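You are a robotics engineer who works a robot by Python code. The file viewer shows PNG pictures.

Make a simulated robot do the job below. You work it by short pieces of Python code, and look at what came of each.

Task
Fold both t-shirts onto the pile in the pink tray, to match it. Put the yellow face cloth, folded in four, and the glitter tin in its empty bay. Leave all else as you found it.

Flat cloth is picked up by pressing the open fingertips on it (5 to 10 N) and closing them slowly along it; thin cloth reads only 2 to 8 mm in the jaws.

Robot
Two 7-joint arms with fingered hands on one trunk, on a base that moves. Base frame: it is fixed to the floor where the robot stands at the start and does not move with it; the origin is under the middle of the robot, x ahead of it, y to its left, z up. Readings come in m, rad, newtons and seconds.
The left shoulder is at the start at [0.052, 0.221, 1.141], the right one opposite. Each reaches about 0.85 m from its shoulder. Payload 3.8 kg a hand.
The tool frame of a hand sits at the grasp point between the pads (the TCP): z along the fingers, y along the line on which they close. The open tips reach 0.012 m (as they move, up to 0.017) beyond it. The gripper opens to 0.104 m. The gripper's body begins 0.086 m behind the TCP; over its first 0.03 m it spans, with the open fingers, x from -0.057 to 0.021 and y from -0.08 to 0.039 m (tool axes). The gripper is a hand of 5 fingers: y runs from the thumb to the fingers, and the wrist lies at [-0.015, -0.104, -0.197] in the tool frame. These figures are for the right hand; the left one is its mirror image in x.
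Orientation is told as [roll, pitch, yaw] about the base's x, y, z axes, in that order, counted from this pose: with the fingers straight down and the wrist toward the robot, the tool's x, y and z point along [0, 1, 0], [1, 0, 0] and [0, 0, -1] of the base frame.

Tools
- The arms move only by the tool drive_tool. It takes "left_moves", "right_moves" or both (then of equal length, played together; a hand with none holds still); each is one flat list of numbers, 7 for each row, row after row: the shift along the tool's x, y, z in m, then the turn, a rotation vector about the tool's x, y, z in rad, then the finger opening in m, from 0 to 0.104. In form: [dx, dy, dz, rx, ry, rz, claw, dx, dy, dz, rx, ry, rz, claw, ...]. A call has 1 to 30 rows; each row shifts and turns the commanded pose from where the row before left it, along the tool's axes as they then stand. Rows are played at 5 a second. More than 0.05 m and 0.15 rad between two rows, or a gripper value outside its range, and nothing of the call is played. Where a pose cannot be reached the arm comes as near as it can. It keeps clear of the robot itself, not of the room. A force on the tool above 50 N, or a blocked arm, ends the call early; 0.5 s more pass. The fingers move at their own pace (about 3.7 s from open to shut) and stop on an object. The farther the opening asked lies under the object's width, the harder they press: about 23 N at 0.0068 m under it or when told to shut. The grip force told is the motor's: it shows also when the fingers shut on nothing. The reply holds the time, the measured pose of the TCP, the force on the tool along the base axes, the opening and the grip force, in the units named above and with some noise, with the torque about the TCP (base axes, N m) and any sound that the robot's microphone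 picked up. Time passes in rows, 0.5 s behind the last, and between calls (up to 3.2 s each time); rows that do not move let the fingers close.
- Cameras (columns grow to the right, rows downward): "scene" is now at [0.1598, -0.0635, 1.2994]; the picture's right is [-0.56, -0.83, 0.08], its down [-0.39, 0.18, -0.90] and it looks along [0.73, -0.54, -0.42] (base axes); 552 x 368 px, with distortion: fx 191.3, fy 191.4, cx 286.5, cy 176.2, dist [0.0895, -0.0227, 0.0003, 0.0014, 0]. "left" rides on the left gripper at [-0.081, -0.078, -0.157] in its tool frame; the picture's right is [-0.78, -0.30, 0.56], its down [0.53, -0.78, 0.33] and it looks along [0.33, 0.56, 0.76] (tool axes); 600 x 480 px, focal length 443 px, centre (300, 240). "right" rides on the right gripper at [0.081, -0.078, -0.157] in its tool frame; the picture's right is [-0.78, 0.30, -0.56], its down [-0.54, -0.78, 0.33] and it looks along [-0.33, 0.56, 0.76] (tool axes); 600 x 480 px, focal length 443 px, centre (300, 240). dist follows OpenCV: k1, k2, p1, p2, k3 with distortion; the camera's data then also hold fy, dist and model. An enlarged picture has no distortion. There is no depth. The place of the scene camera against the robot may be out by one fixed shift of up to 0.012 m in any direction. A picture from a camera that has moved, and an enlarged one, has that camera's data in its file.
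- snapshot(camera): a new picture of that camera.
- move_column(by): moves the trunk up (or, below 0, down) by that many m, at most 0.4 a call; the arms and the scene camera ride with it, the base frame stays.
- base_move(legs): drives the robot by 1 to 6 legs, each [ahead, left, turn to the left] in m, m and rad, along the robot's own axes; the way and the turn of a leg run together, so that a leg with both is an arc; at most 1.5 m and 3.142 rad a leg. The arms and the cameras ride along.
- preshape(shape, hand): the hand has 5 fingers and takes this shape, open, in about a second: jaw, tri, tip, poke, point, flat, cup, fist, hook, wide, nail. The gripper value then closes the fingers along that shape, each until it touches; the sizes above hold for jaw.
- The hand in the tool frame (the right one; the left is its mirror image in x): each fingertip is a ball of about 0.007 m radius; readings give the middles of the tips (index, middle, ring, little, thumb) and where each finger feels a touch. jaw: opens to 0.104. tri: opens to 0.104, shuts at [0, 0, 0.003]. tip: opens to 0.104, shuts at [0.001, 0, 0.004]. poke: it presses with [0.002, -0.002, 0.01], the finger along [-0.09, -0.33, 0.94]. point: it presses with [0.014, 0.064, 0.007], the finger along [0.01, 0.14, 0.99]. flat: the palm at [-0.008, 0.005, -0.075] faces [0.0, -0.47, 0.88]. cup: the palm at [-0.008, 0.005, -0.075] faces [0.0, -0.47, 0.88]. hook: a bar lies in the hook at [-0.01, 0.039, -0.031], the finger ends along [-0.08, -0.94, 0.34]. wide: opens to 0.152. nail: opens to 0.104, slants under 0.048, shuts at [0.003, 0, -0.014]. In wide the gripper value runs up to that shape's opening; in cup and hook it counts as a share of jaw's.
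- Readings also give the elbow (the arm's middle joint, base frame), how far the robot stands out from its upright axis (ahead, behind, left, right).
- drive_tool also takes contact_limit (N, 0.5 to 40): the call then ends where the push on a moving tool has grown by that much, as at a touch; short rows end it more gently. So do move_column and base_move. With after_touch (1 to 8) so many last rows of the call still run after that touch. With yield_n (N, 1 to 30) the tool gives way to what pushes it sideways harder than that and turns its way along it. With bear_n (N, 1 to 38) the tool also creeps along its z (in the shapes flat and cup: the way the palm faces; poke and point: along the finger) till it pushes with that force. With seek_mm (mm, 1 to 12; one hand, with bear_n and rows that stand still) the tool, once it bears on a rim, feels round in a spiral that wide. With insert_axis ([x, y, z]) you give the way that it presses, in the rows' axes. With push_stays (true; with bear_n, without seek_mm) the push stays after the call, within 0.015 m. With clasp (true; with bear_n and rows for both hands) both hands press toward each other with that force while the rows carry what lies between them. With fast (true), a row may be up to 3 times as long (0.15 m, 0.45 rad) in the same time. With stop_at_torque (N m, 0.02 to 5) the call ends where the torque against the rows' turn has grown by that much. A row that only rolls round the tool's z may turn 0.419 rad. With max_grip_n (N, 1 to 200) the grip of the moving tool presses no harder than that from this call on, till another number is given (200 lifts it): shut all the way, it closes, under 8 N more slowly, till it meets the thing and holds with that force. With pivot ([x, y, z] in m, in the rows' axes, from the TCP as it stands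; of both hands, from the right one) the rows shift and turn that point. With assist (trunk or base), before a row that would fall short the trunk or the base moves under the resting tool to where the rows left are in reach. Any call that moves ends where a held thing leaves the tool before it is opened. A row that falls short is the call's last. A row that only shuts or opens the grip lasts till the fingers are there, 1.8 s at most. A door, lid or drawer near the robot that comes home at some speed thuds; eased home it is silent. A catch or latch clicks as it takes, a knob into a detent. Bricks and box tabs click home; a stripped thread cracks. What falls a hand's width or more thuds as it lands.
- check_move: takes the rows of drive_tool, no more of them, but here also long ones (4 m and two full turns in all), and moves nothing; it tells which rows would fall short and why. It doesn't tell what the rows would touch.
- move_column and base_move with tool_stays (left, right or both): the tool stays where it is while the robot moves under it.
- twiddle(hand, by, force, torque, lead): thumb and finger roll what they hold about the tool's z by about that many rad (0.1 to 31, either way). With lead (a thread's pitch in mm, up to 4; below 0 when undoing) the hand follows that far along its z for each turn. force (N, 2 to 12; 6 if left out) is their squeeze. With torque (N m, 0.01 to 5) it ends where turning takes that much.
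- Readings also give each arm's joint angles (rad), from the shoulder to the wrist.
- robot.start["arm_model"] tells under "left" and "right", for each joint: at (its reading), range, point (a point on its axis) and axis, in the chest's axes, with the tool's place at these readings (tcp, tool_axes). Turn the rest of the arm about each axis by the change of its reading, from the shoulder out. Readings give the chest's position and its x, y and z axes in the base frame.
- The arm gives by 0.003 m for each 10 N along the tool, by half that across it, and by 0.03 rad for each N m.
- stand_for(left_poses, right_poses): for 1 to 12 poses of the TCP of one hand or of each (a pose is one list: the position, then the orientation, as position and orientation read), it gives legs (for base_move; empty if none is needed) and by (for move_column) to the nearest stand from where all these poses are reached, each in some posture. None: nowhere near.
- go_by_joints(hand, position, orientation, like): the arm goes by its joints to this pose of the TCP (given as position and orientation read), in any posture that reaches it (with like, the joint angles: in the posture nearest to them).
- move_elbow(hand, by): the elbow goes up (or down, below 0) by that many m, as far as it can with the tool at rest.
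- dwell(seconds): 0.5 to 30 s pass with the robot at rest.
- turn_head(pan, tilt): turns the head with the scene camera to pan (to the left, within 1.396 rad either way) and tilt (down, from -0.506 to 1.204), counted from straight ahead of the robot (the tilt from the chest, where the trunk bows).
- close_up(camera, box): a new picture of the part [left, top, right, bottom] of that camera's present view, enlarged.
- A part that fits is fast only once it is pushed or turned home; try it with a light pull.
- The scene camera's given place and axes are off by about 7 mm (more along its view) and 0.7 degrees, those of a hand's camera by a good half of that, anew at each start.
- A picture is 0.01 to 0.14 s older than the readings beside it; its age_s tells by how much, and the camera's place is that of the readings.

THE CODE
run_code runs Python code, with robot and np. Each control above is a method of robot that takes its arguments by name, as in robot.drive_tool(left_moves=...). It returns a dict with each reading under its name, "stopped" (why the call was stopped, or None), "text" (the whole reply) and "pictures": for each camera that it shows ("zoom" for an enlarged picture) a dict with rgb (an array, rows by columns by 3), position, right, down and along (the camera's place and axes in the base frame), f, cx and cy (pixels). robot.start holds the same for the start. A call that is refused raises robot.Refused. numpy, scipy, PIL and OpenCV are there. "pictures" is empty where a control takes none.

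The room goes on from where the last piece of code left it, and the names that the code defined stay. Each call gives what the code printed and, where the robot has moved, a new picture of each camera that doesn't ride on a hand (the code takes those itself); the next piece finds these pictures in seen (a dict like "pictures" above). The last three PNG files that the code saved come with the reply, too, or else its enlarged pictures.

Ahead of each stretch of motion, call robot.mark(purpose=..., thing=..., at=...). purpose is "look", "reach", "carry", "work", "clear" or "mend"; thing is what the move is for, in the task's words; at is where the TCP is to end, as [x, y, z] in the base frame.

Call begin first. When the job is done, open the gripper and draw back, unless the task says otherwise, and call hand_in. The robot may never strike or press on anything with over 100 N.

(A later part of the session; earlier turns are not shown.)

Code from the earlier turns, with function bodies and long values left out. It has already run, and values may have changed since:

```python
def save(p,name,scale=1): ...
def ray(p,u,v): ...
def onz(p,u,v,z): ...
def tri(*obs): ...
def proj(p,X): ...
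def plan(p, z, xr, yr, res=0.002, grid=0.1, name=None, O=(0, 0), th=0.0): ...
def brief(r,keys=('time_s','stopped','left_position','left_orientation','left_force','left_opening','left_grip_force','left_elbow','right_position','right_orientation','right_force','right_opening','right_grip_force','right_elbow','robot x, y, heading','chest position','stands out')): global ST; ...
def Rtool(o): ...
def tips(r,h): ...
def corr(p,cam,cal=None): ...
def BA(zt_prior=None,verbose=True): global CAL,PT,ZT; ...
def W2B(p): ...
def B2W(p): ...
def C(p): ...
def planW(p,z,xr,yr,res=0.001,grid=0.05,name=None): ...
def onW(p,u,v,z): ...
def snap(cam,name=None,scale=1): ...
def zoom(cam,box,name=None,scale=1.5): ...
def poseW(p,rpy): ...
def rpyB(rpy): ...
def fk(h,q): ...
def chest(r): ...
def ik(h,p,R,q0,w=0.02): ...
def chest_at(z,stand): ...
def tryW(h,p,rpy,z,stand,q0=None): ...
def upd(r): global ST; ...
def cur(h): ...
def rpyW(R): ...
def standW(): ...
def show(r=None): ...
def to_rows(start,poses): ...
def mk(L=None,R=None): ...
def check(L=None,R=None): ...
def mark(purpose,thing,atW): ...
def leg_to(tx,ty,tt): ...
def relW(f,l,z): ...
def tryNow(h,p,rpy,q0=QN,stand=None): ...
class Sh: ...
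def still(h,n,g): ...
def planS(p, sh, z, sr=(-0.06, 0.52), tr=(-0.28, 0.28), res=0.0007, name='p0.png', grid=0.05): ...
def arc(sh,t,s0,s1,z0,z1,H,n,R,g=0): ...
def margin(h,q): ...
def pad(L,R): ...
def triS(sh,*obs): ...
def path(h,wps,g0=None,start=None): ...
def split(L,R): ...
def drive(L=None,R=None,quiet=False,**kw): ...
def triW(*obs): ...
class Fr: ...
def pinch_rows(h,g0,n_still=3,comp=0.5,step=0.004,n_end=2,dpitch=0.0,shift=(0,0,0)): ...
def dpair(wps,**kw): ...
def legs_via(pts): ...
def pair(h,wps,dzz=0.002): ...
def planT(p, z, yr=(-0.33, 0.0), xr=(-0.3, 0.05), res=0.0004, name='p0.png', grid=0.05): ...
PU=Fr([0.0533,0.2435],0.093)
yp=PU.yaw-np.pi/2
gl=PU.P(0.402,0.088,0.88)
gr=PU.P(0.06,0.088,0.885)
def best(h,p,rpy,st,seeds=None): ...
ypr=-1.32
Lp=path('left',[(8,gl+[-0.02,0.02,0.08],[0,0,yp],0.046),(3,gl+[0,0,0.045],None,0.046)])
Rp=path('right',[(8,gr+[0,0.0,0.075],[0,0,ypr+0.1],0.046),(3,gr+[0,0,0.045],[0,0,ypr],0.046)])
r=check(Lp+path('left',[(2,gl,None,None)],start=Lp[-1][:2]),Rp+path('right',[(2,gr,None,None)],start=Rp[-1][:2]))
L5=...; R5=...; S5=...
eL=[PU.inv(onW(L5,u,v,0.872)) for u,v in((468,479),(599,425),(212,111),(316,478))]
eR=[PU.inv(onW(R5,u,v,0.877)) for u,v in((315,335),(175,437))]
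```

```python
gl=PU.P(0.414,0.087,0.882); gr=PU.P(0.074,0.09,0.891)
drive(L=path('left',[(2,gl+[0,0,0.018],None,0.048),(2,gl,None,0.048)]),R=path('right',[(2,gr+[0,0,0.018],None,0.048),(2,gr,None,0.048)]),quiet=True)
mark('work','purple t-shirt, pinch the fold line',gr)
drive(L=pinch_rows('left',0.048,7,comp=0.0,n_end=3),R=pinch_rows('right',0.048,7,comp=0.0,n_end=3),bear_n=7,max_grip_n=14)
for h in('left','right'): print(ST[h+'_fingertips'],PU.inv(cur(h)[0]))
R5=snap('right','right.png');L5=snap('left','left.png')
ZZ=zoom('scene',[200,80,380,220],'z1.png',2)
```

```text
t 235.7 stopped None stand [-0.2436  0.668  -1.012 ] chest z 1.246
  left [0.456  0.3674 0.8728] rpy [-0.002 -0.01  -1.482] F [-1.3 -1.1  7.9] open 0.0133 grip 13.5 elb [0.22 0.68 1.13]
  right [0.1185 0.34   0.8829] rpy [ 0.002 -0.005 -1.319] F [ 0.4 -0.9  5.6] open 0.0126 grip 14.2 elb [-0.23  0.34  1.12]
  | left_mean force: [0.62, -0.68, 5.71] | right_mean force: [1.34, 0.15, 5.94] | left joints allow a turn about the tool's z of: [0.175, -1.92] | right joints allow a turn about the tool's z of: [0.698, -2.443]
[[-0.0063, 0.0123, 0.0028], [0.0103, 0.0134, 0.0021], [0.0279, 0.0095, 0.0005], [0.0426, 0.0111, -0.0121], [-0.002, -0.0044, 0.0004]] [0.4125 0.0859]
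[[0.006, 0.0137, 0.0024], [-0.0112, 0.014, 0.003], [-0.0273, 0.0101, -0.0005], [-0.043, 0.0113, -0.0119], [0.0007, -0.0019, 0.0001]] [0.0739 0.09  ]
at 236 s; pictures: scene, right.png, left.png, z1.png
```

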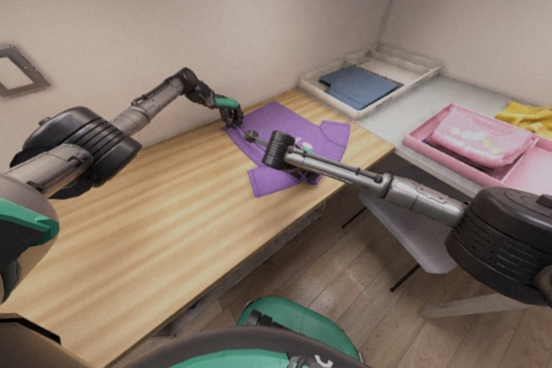

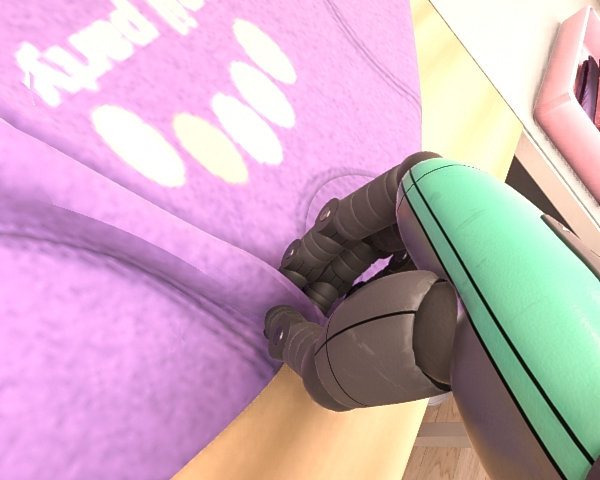

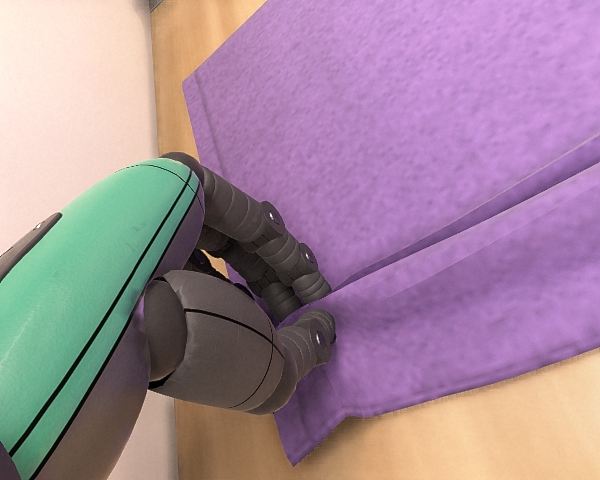

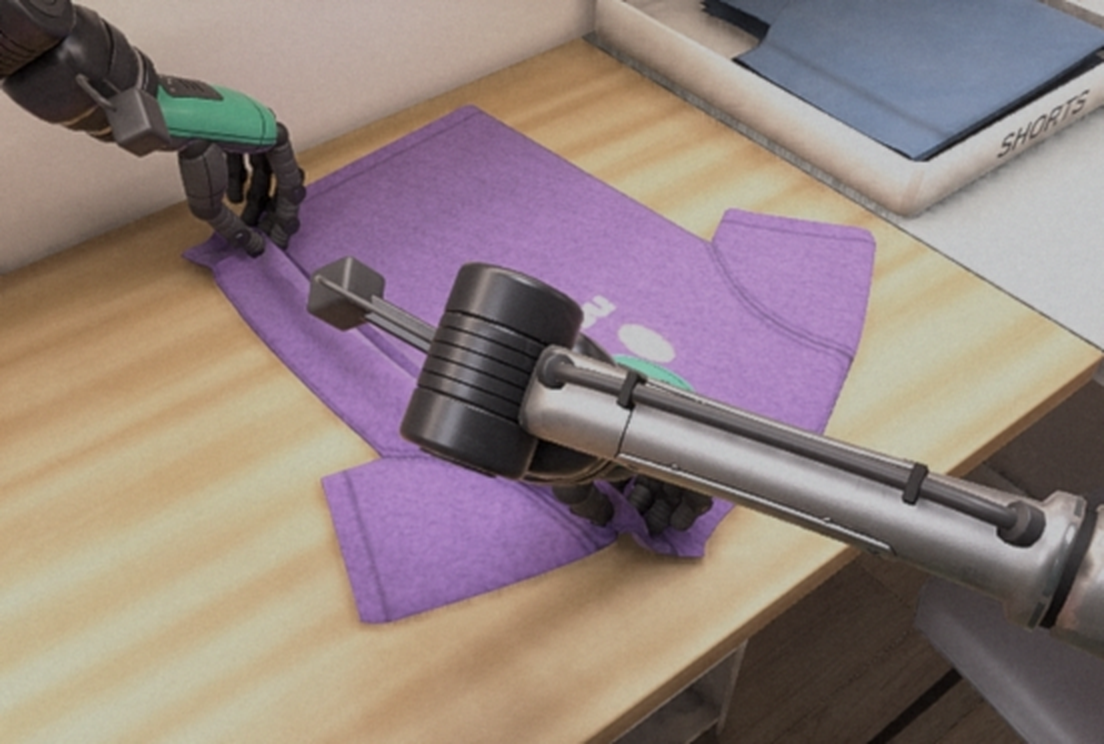

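```python
def pair2(h,wps,aL=0.0,aR=0.0,dzz=0.004):
    sg=1 if h=='left' else -1; al=aL if h=='left' else aR
    return path(h,[(n,Fr(c,y).P(0,sg*hg,z-sg*dzz),[0,pt,y-sg*al],g) for n,c,z,y,hg,pt,g in wps],g0=0)
def dpair2(wps,aL=0.0,aR=0.0,dzz=0.004,chk=False,**kw):
    L,R=pair2('left',wps,aL,aR,dzz),pair2('right',wps,aL,aR,dzz)
    if chk: return check(L,R)
    return drive(L=L,R=R,**kw)
pl,pr=cur('left')[0],cur('right')[0]; cc=(pl+pr)[:2]/2; hg=np.linalg.norm((pl-pr)[:2])/2; print(cc,hg)
w1=[(4,cc+[-0.004,-0.006],0.925,-1.48,hg+0.001,0,0),(8,(0.22,0.325),1.035,-1.33,hg+0.003,-0.15,0)]
w2=[(5,(0.13,0.325),1.085,-1.17,hg+0.003,-0.3,0),(6,(0.045,0.315),1.17,-1.012,hg+0.003,-0.35,0)]
dpair2(w1+w2,aR=0.17,chk=True)
mark('work','purple t-shirt, turn it over',[-0.1,0.24,1.17])
dpair2(w1,aR=0.17)
R5=snap('right','right.png');L5=snap('left','left.png')
ZZ=zoom('scene',[180,40,400,220],'z1.png',2)
```

```text
[0.2872 0.3537] 0.16933033543934173
every row is in reach
left fingertips at the last pose, as now bent (base frame): [[0.425, 0.692, 1.163], [0.423, 0.709, 1.163], [0.415, 0.725, 1.165], [0.409, 0.739, 1.177], [0.409, 0.693, 1.16]]
right fingertips at the last pose, as now bent (base frame): [[0.493, 0.37, 1.172], [0.499, 0.354, 1.172], [0.502, 0.336, 1.174], [0.505, 0.322, 1.186], [0.48, 0.359, 1.17]]
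t 238.6 stopped None stand [-0.2436  0.668  -1.012 ] chest z 1.2467
  left [0.3874 0.3657 1.0263] rpy [ 0.002 -0.14  -1.325] F [-1.1 -0.6 -0.3] open 0.0129 grip 14.8 elb [0.24 0.79 1.16]
  right [0.0532 0.283  1.0354] rpy [-0.005 -0.145 -1.166] F [ 0.9 -0.3 -0.1] open 0.0126 grip 13.7 elb [-0.31  0.27  1.18]
  | left joints allow a turn about the tool's z of: [1.222, -2.793] | right joints allow a turn about the tool's z of: [1.745, -4.014]
at 239 s; pictures: scene, right.png, left.png, z1.png
```

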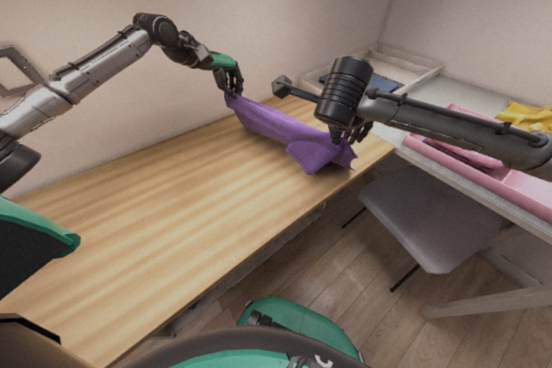

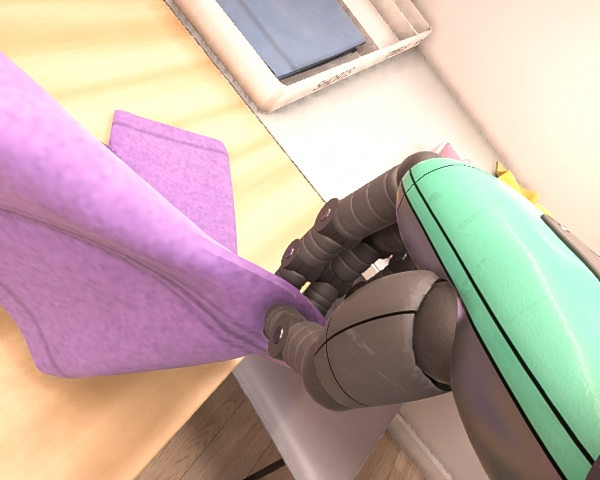

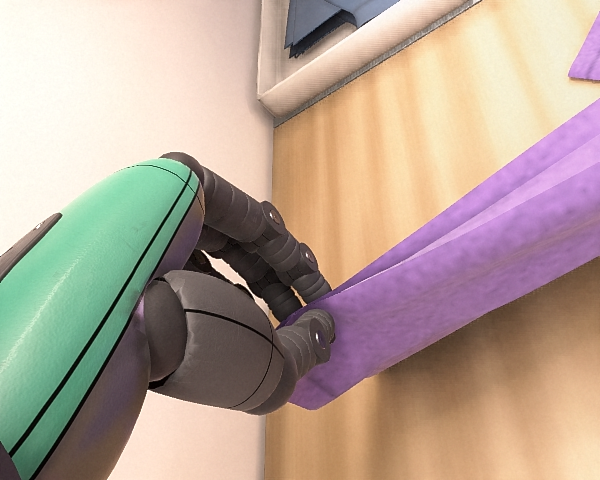

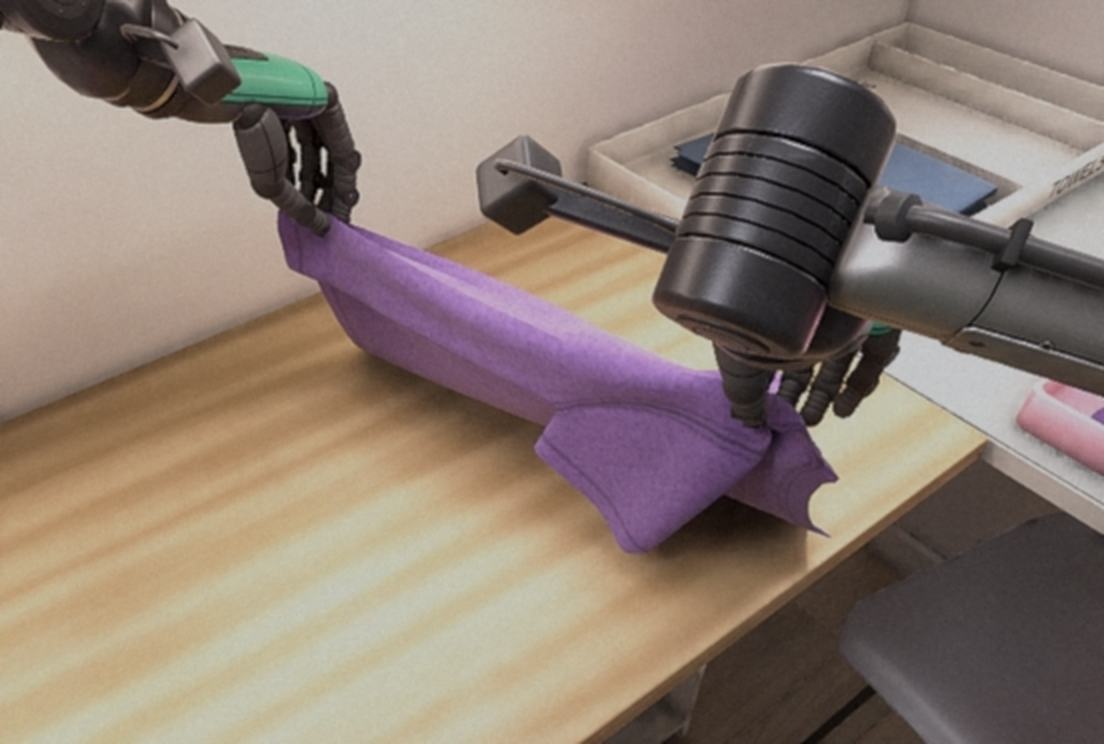

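```python
dpair2(w2,aR=0.1)
upd(robot.base_move(legs=legs_via([(-0.49,0.75,0.0)]))); show()
upd(robot.turn_head(pan=0.0,tilt=0.85))
R5=snap('right','right.png');L5=snap('left','left.png')
ZZ=zoom('scene',[130,40,430,280],'z1.png',2)
```

```text
t 242.1 stopped None stand [-0.2436  0.668  -1.012 ] chest z 1.2473
  left [0.1928 0.4073 1.1661] rpy [ 0.    -0.351 -1.01 ] F [-0.6 -0.7  0. ] open 0.0118 grip 13.9 elb [0.24 0.84 1.19]
  right [-0.1008  0.223   1.1732] rpy [ 0.003 -0.349 -0.909] F [ 0.7 -0.2 -0.2] open 0.0126 grip 13.5 elb [-0.52  0.26  1.24]
  | left joints allow a turn about the tool's z of: [4.014, -0.698] | right joints allow a turn about the tool's z of: [1.745, -4.014]
t 245.6 stopped None stand [-0.4865  0.7504 -0.007 ] chest z 1.247
  left [-0.0353  0.9803  1.1659] rpy [-0.002 -0.353  0.   ] F [-0.2 -1.  -0.1] open 0.0096 grip 14.2 elb [-0.37  1.25  1.19]
  right [-0.0349  0.6338  1.1734] rpy [ 0.003 -0.349  0.103] F [0.4 0.8 0. ] open 0.0122 grip 14.1 elb [-0.29  0.3   1.23]
at 247 s; pictures: scene, right.png, left.png, z1.png
```

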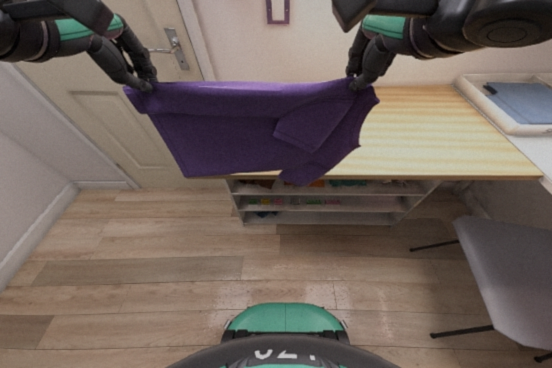

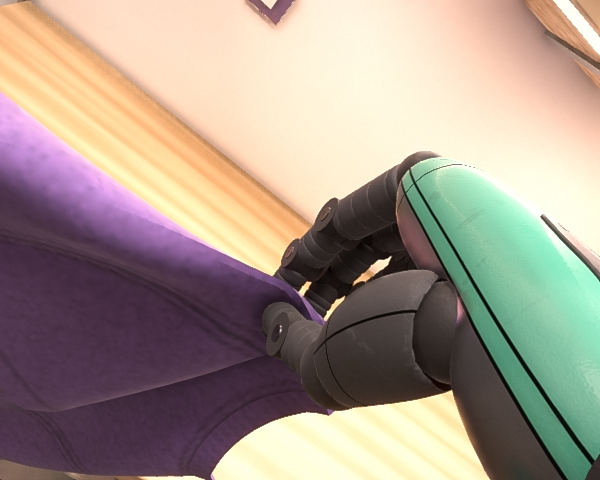

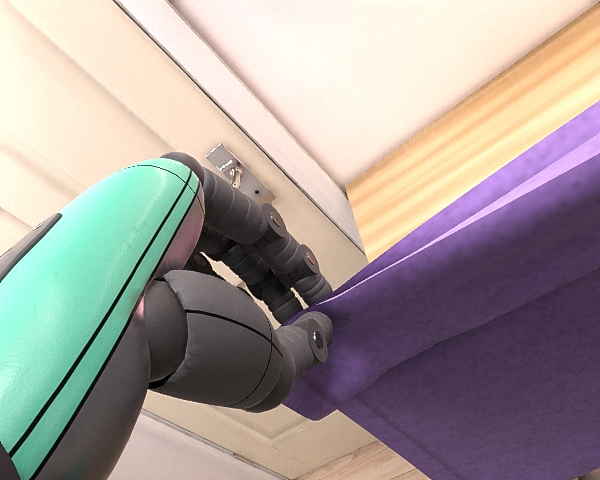

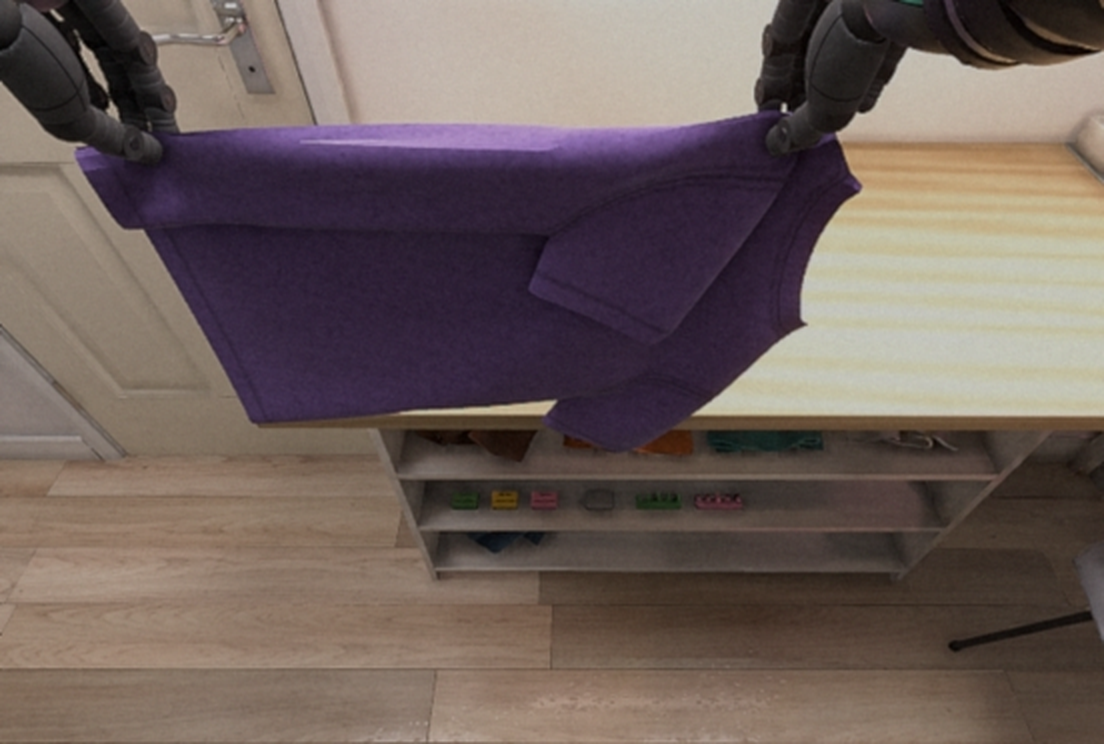

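```python
mark('work','purple t-shirt, lay it face down',[0.375,0.63,0.895])
hg=0.171; yc=0.80
dpair2([(6,(-0.035,yc),1.075,0.0,hg,-0.2,0)],aR=0.05,quiet=True)
upd(robot.base_move(legs=legs_via([(-0.305,0.75,0.0)]))); show()
dpair2([(5,(0.25,yc),1.0,0.0,hg,0.0,0),(5,(0.335,yc),0.94,0.0,hg,0.1,0),(4,(0.372,yc),0.902,0.0,hg,0.1,0)],aR=0.0)
R5=snap('right','right.png');L5=snap('left')
S5=zoom('scene',[170,90,400,243],'z1.png',2)
planW(S5,0.877,(-0.03,0.5),(0.5,1.08),0.0007,name='p0.png')
```

```text
t 251.2 stopped None stand [-0.2998  0.7504 -0.002 ] chest z 1.2474
  left [0.1469 0.9732 1.0707] rpy [-0.002 -0.199  0.005] F [ 0.3 -0.8  0.2] open 0.0092 grip 13.6 elb [-0.19  1.24  1.17]
  right [0.1489 0.6316 1.0786] rpy [ 0.001 -0.202  0.052] F [ 0.2  0.3 -0.3] open 0.0122 grip 14.1 elb [-0.1  0.3  1.2]
t 254.5 stopped None stand [-0.2999  0.7503 -0.002 ] chest z 1.2481
  left [0.3713 0.9708 0.8988] rpy [-0.     0.098  0.002] F [ 0.  -1.5 -0.1] open 0.0078 grip 14.2 elb [-0.03  1.06  1.12]
  right [0.3719 0.6289 0.9067] rpy [0.005 0.098 0.004] F [-0.1  1.  -0.3] open 0.0122 grip 14.4 elb [-0.01  0.47  1.16]
  | left joints allow a turn about the tool's z of: [0.698, -0.873] | right joints allow a turn about the tool's z of: [0.698, -0.698]
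at 255 s; pictures: scene, right.png, z1.png, p0.png
```

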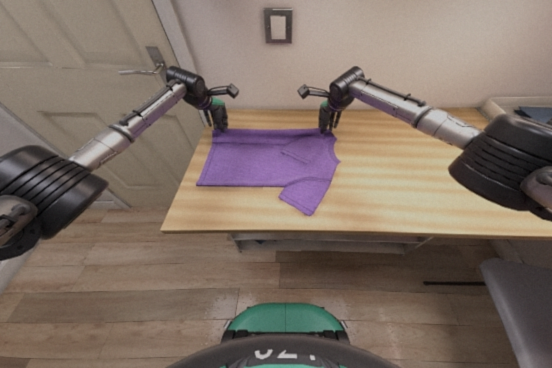

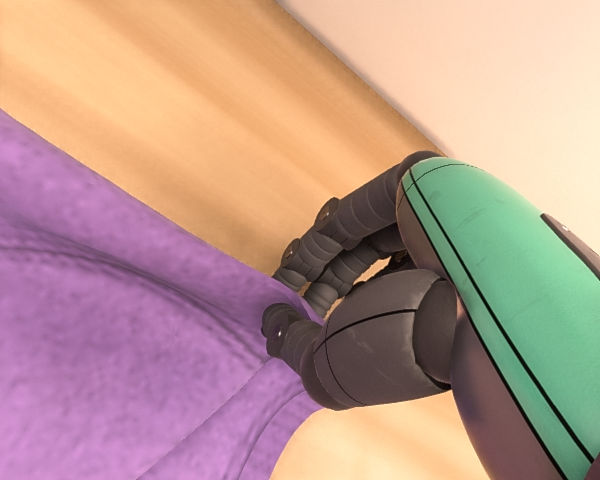

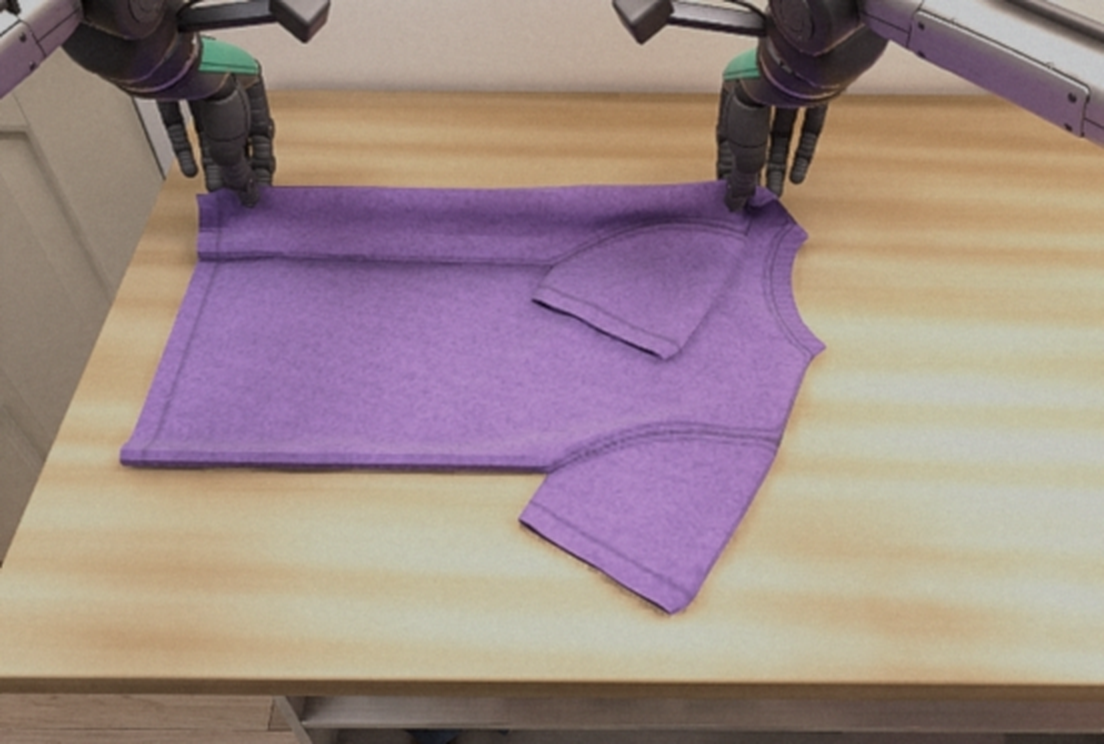

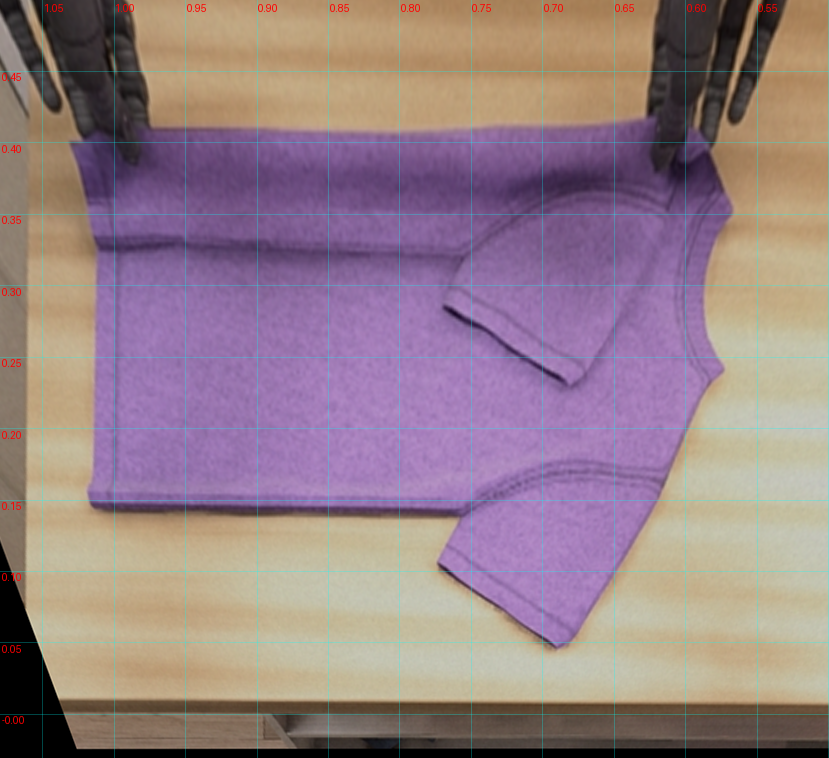

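```python
mark('reach','purple t-shirt, near side',[0.09,0.705,0.89])
Lp=pair2('left',[(2,(0.376,yc),0.893,0,0.169,0.1,0),(4,(0.386,yc),0.895,0,0.169,0.1,0.028),(3,(0.392,yc),0.93,0,0.169,0.0,0.036)])
Rp=pair2('right',[(2,(0.376,yc),0.893,0,0.169,0.1,0),(4,(0.386,yc),0.895,0,0.169,0.1,0.028),(3,(0.392,yc),0.93,0,0.169,0.0,0.036)])
Lp+=path('left',[(3,[0.35,0.975,0.965],[0,0,0],0.036),(6,[0.175,0.98,0.945],None,0.036)],g0=0.036,start=Lp[-1][:2])
Rp+=path('right',[(3,[0.34,0.645,0.975],[0,0,0],0.04),(6,[0.11,0.70,0.955],None,0.044)],g0=0.036,start=Rp[-1][:2])
drive(L=Lp,R=Rp)
R5=snap('right','right.png');L5=snap('left','left.png')
S5=zoom('scene',[170,90,400,243])
planW(S5,0.877,(-0.03,0.5),(0.5,1.08),0.0007,name='p0.png')
```

```text
t 258.8 stopped None stand [-0.2999  0.7502 -0.002 ] chest z 1.2474
  left [0.1758 0.9807 0.9454] rpy [ 0.002 -0.002 -0.004] F [ 0.2 -0.8  0.1] open 0.037 grip 0.0 elb [-0.17  1.21  1.12]
  right [0.11   0.7011 0.9547] rpy [-0.003  0.005 -0.007] F [ 0.4 -0.1  0.1] open 0.0429 grip 0.0 elb [-0.06  0.36  1.15]
  | left joints allow a turn about the tool's z of: [3.665, -1.047] | right joints allow a turn about the tool's z of: [1.571, -4.189]
at 259 s; pictures: scene, right.png, left.png, p0.png
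```

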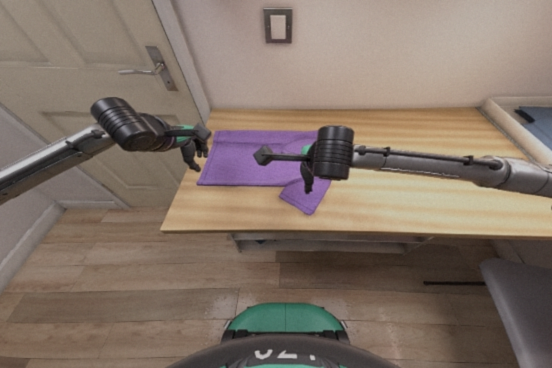

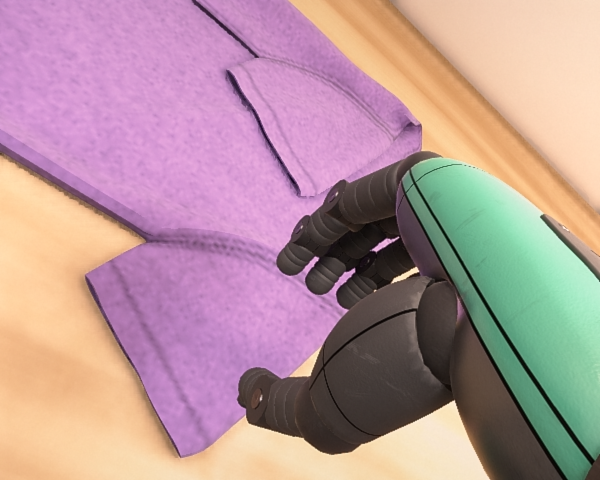

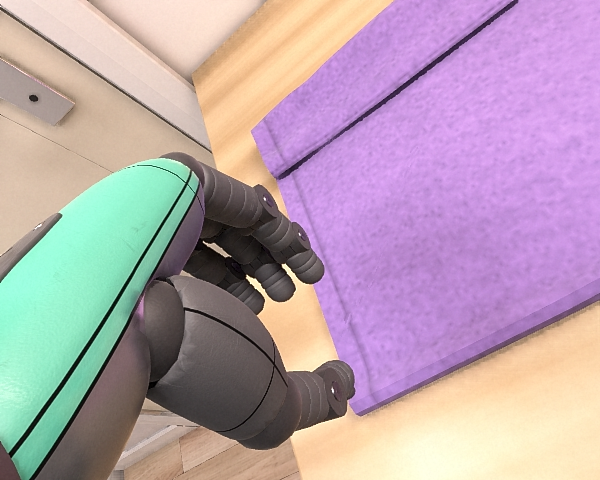

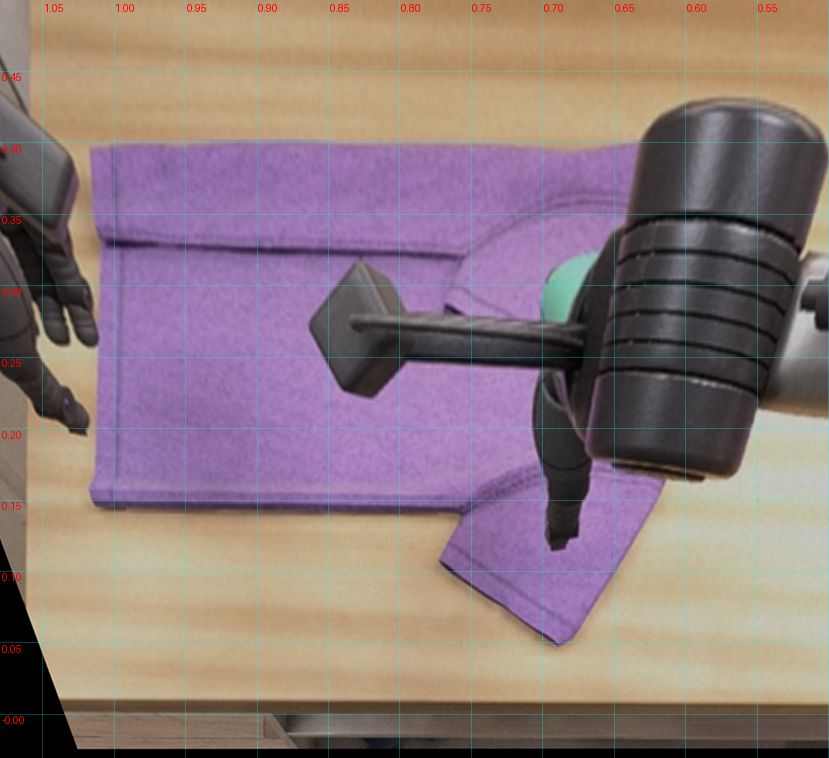

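```python
a=onW(L5,360,416,0.872); b=onW(L5,599,305,0.872); far=onW(L5,251,131,0.875); print(a,b,far)
t1=onW(R5,183,456,0.877); t2=onW(R5,86,276,0.877); print(t1,t2,onW(R5,146,241,0.877))
```

```text
[0.1488 1.0119 0.872 ] [0.1457 0.8833 0.872 ] [0.3929 1.0131 0.875 ]
[0.0519 0.6929 0.877 ] [0.1085 0.7775 0.877 ] [0.1414 0.7616 0.877 ]
at 259 s; pictures: none, as the robot has not moved
```

```python
gl=np.array([0.1745,0.978,0.881]); gr=np.array([0.092,0.718,0.890])
drive(L=path('left',[(3,gl+[0,0,0.018],[0,0,0],0.036),(2,gl,None,0.036)]),R=path('right',[(3,gr+[0,0,0.018],[0,0,0],0.038),(2,gr,None,0.038)]),quiet=True)
mark('work','purple t-shirt, fold the near side in',[0.31,0.718,0.905])
Lp,Rp=pad(pinch_rows('left',0.036,7,comp=0.55,n_end=3),pinch_rows('right',0.038,6,comp=0.55,n_end=3))
drive(L=Lp,R=Rp,bear_n=7,max_grip_n=14)
for h in('left','right'): print(ST[h+'_fingertips'])
R5=snap('right','right.png');L5=snap('left','left.png')
S5=zoom('scene',[170,90,400,243])
planW(S5,0.877,(-0.03,0.5),(0.5,1.08),0.0007,name='p0.png')
```

```text
t 264.5 stopped None stand [-0.2999  0.7502 -0.002 ] chest z 1.2471
  left [0.1904 0.9765 0.8739] rpy [-0.006 -0.005 -0.   ] F [-0.9 -1.6  7.1] open 0.0067 grip 14.0 elb [-0.17  1.2   1.09]
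  right [0.1098 0.7195 0.8817] rpy [ 0.004 -0.011  0.002] F [-1.5  0.5  7.7] open 0.0078 grip 13.8 elb [-0.06  0.38  1.11]
  | left_mean force: [0.33, -2.02, 7.8] | right_mean force: [-0.49, -1.24, 7.52] | left joints allow a turn about the tool's z of: [3.491, -1.396] | right joints allow a turn about the tool's z of: [1.571, -4.189]
[[-0.0047, 0.0092, 0.0044], [0.0116, 0.0087, 0.002], [0.0268, 0.005, -0.0002], [0.0429, 0.0075, -0.0123], [-0.0017, -0.0054, 0.0008]]
[[0.0042, 0.0097, 0.0025], [-0.0113, 0.0082, 0.0026], [-0.0279, 0.0061, -0.0002], [-0.043, 0.0083, -0.0124], [-0.0004, -0.0046, 0.001]]
at 265 s; pictures: scene, right.png, left.png, p0.png
```

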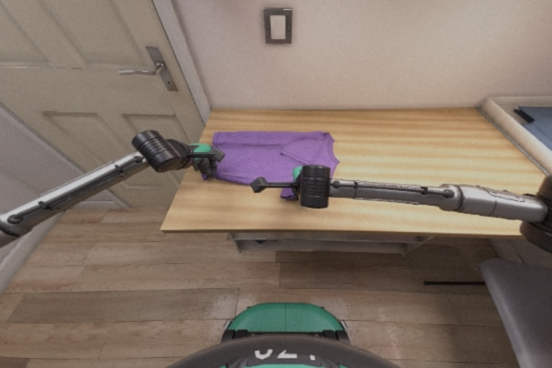

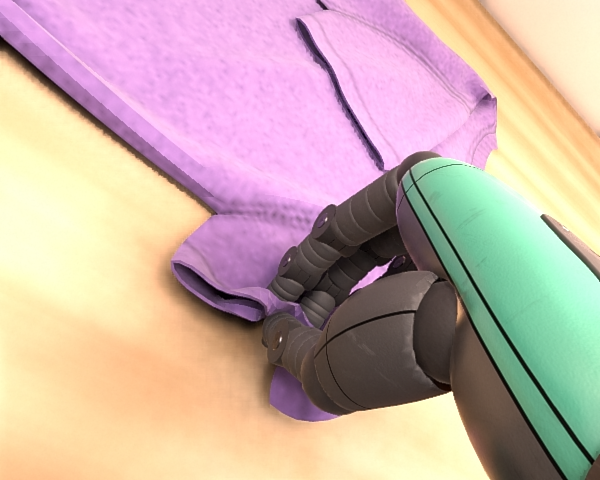

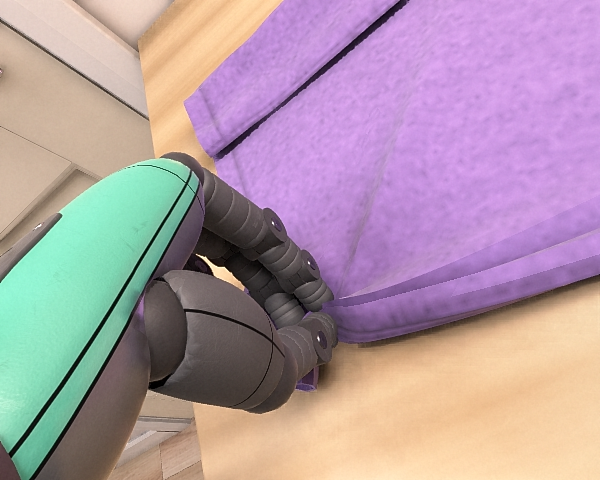

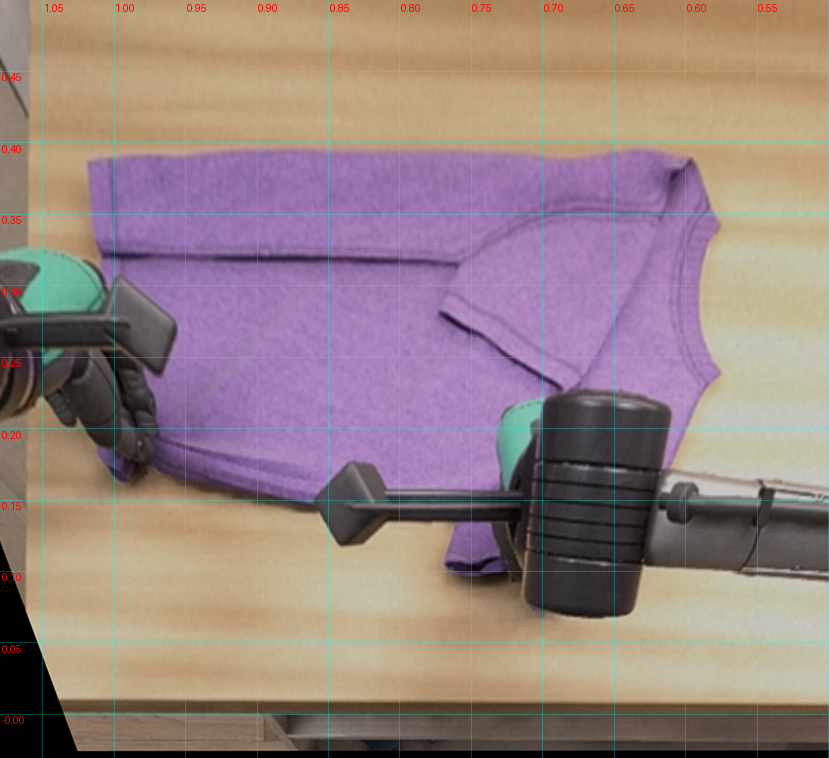

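```python
zl=0.874; zr=0.882
drive(L=path('left',[(3,[0.191,0.977,zl+0.02],[0,0,0],0),(4,[0.208,0.977,zl+0.038],None,0)],g0=0),
      R=path('right',[(3,[0.122,0.718,zr+0.04],[0,0,0],0),(4,[0.195,0.717,zr+0.08],None,0)],g0=0))
R5=snap('right','right.png');L5=snap('left','left.png')
S5=zoom('scene',[180,100,360,220],'z1.png',2)
```

```text
t 266.6 stopped None stand [-0.2999  0.7503 -0.002 ] chest z 1.247
  left [0.2092 0.9786 0.9075] rpy [ 0.007  0.01  -0.   ] F [-0.1 -0.5  0.5] open 0.003 grip 14.3 elb [-0.16  1.19  1.1 ]
  right [0.1961 0.7163 0.9579] rpy [-0.004  0.007  0.002] F [ 0.2 -0.  -0.3] open 0.0044 grip 13.8 elb [-0.03  0.4   1.15]
  | left joints allow a turn about the tool's z of: [3.316, -1.222] | right joints allow a turn about the tool's z of: [2.094, -3.142]
at 267 s; pictures: scene, right.png, left.png, z1.png
```

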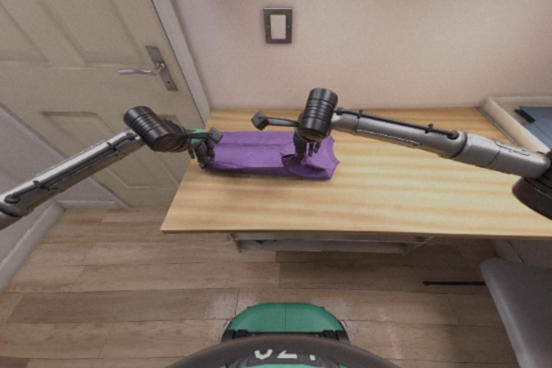

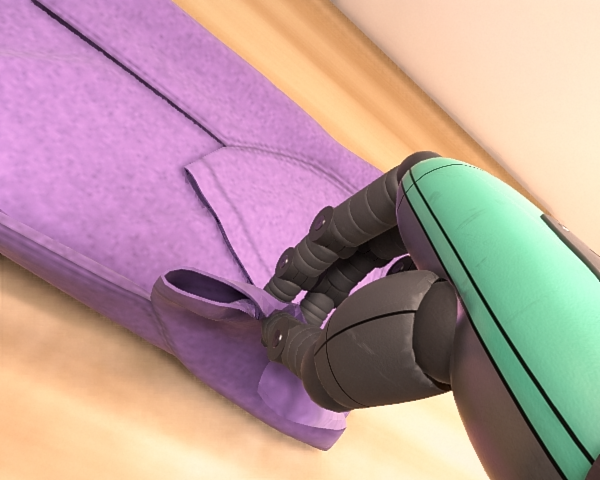

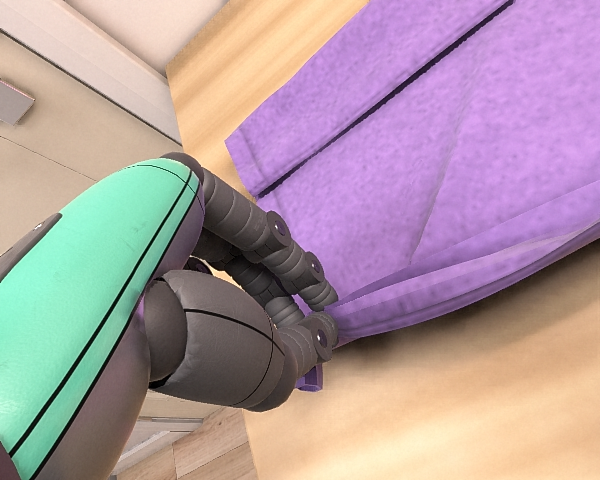

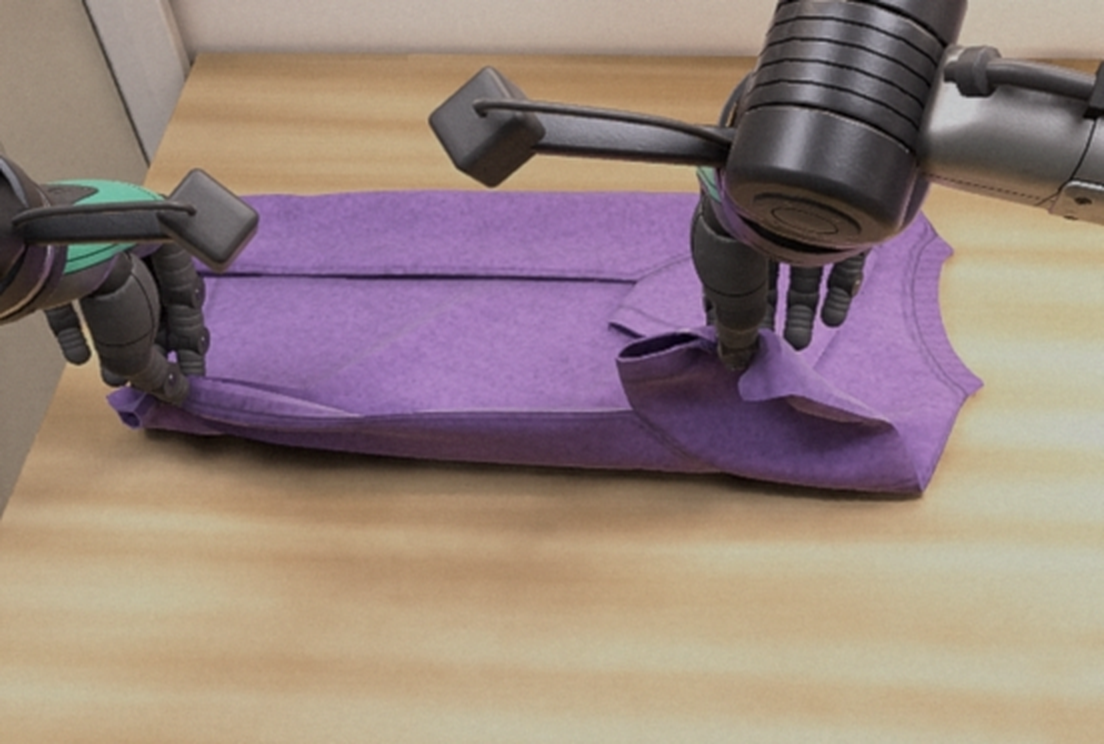

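```python
drive(L=path('left',[(4,[0.235,0.977,zl+0.034],None,0),(4,[0.25,0.977,zl+0.016],None,0)],g0=0),
      R=path('right',[(4,[0.268,0.717,zr+0.062],None,0),(4,[0.306,0.717,zr+0.024],None,0)],g0=0))
L5=snap('left','left.png')
S5=zoom('scene',[180,100,360,220],'z1.png',2)
planW(S5,0.879,(0.13,0.45),(0.5,1.08),0.0006,name='p0.png')
```

```text
t 268.9 stopped None stand [-0.2999  0.7503 -0.002 ] chest z 1.2467
  left [0.2498 0.9765 0.8904] rpy [ 0.007  0.01  -0.   ] F [-0.2 -0.6  0.7] open 0.0033 grip 14.4 elb [-0.13  1.17  1.08]
  right [0.3063 0.7167 0.9051] rpy [-0.004  0.007  0.002] F [ 0.  -0.1  0. ] open 0.0044 grip 14.2 elb [-0.01  0.46  1.14]
  | left joints allow a turn about the tool's z of: [2.094, -1.571] | right joints allow a turn about the tool's z of: [1.047, -1.396]
at 269 s; pictures: scene, left.png, z1.png, p0.png
```

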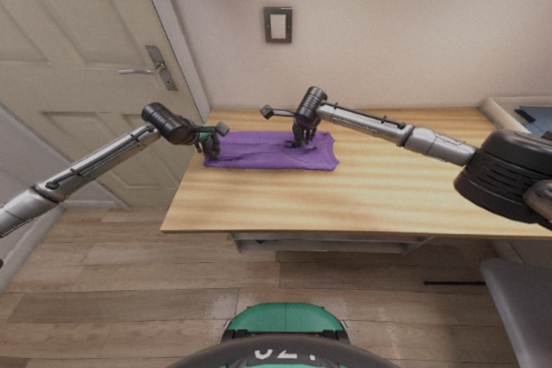

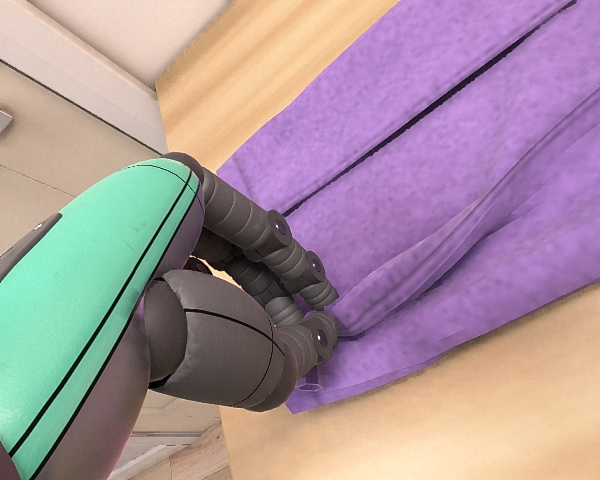

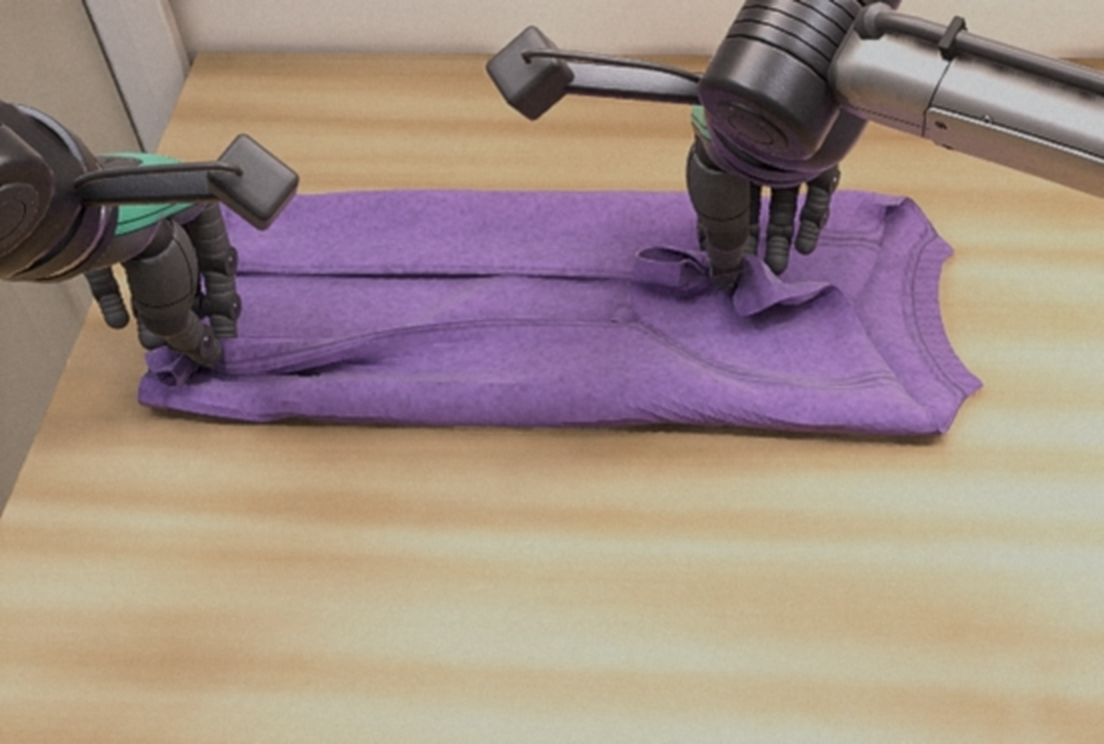

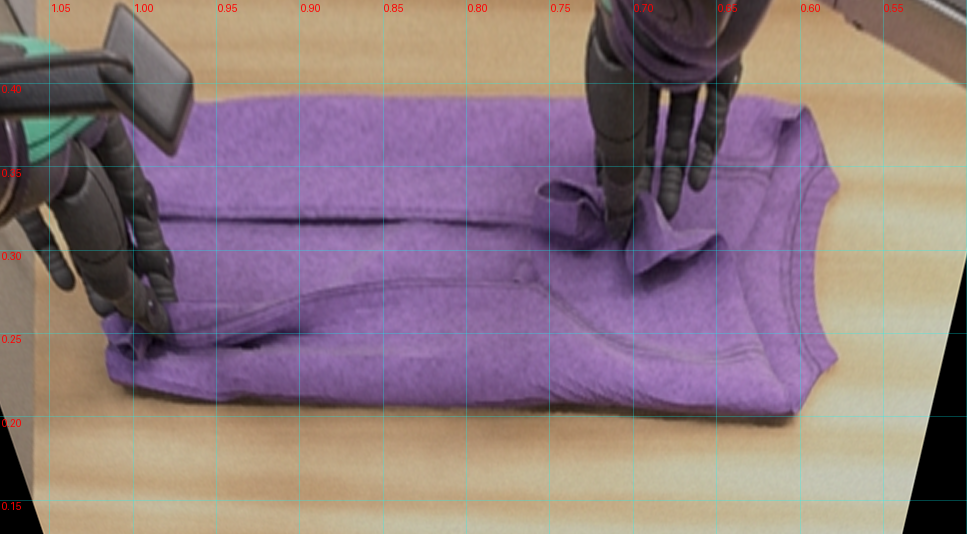

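```python
mark('clear','purple t-shirt, near side',[0.39,0.70,0.98])
drive(L=path('left',[(2,[0.251,0.977,zl+0.014],None,0),(4,[0.252,0.977,zl+0.014],None,0.024),(5,[0.305,0.977,zl+0.015],None,0.024),(2,[0.32,0.977,zl+0.03],None,0.03),(4,[0.31,0.99,zl+0.10],None,0.04)],g0=0),
      R=path('right',[(2,[0.321,0.716,zr+0.02],None,0),(4,[0.322,0.712,zr+0.019],None,0.024),(5,[0.385,0.705,zr+0.019],None,0.024),(2,[0.40,0.703,zr+0.035],None,0.03),(4,[0.37,0.66,zr+0.10],None,0.04)],g0=0))
L5=snap('left','left.png')
S5=zoom('scene',[180,100,360,220],'z1.png',2)
planW(S5,0.879,(0.13,0.45),(0.5,1.08),0.0006,name='p0.png')
```

```text
t 272.8 stopped None stand [-0.2999  0.7503 -0.002 ] chest z 1.2473
  left [0.3093 0.9904 0.9735] rpy [ 0.008  0.009 -0.002] F [-0.3  0.1  0.6] open 0.0396 grip 0.0 elb [-0.08  1.15  1.11]
  right [0.3699 0.6599 0.982 ] rpy [-0.004  0.003  0.002] F [ 0.  -0.1 -0.4] open 0.04 grip 0.1 elb [-0.    0.46  1.18]
  | left joints allow a turn about the tool's z of: [1.396, -1.745] | right joints allow a turn about the tool's z of: [0.873, -1.047]
at 273 s; pictures: scene, left.png, z1.png, p0.png
```

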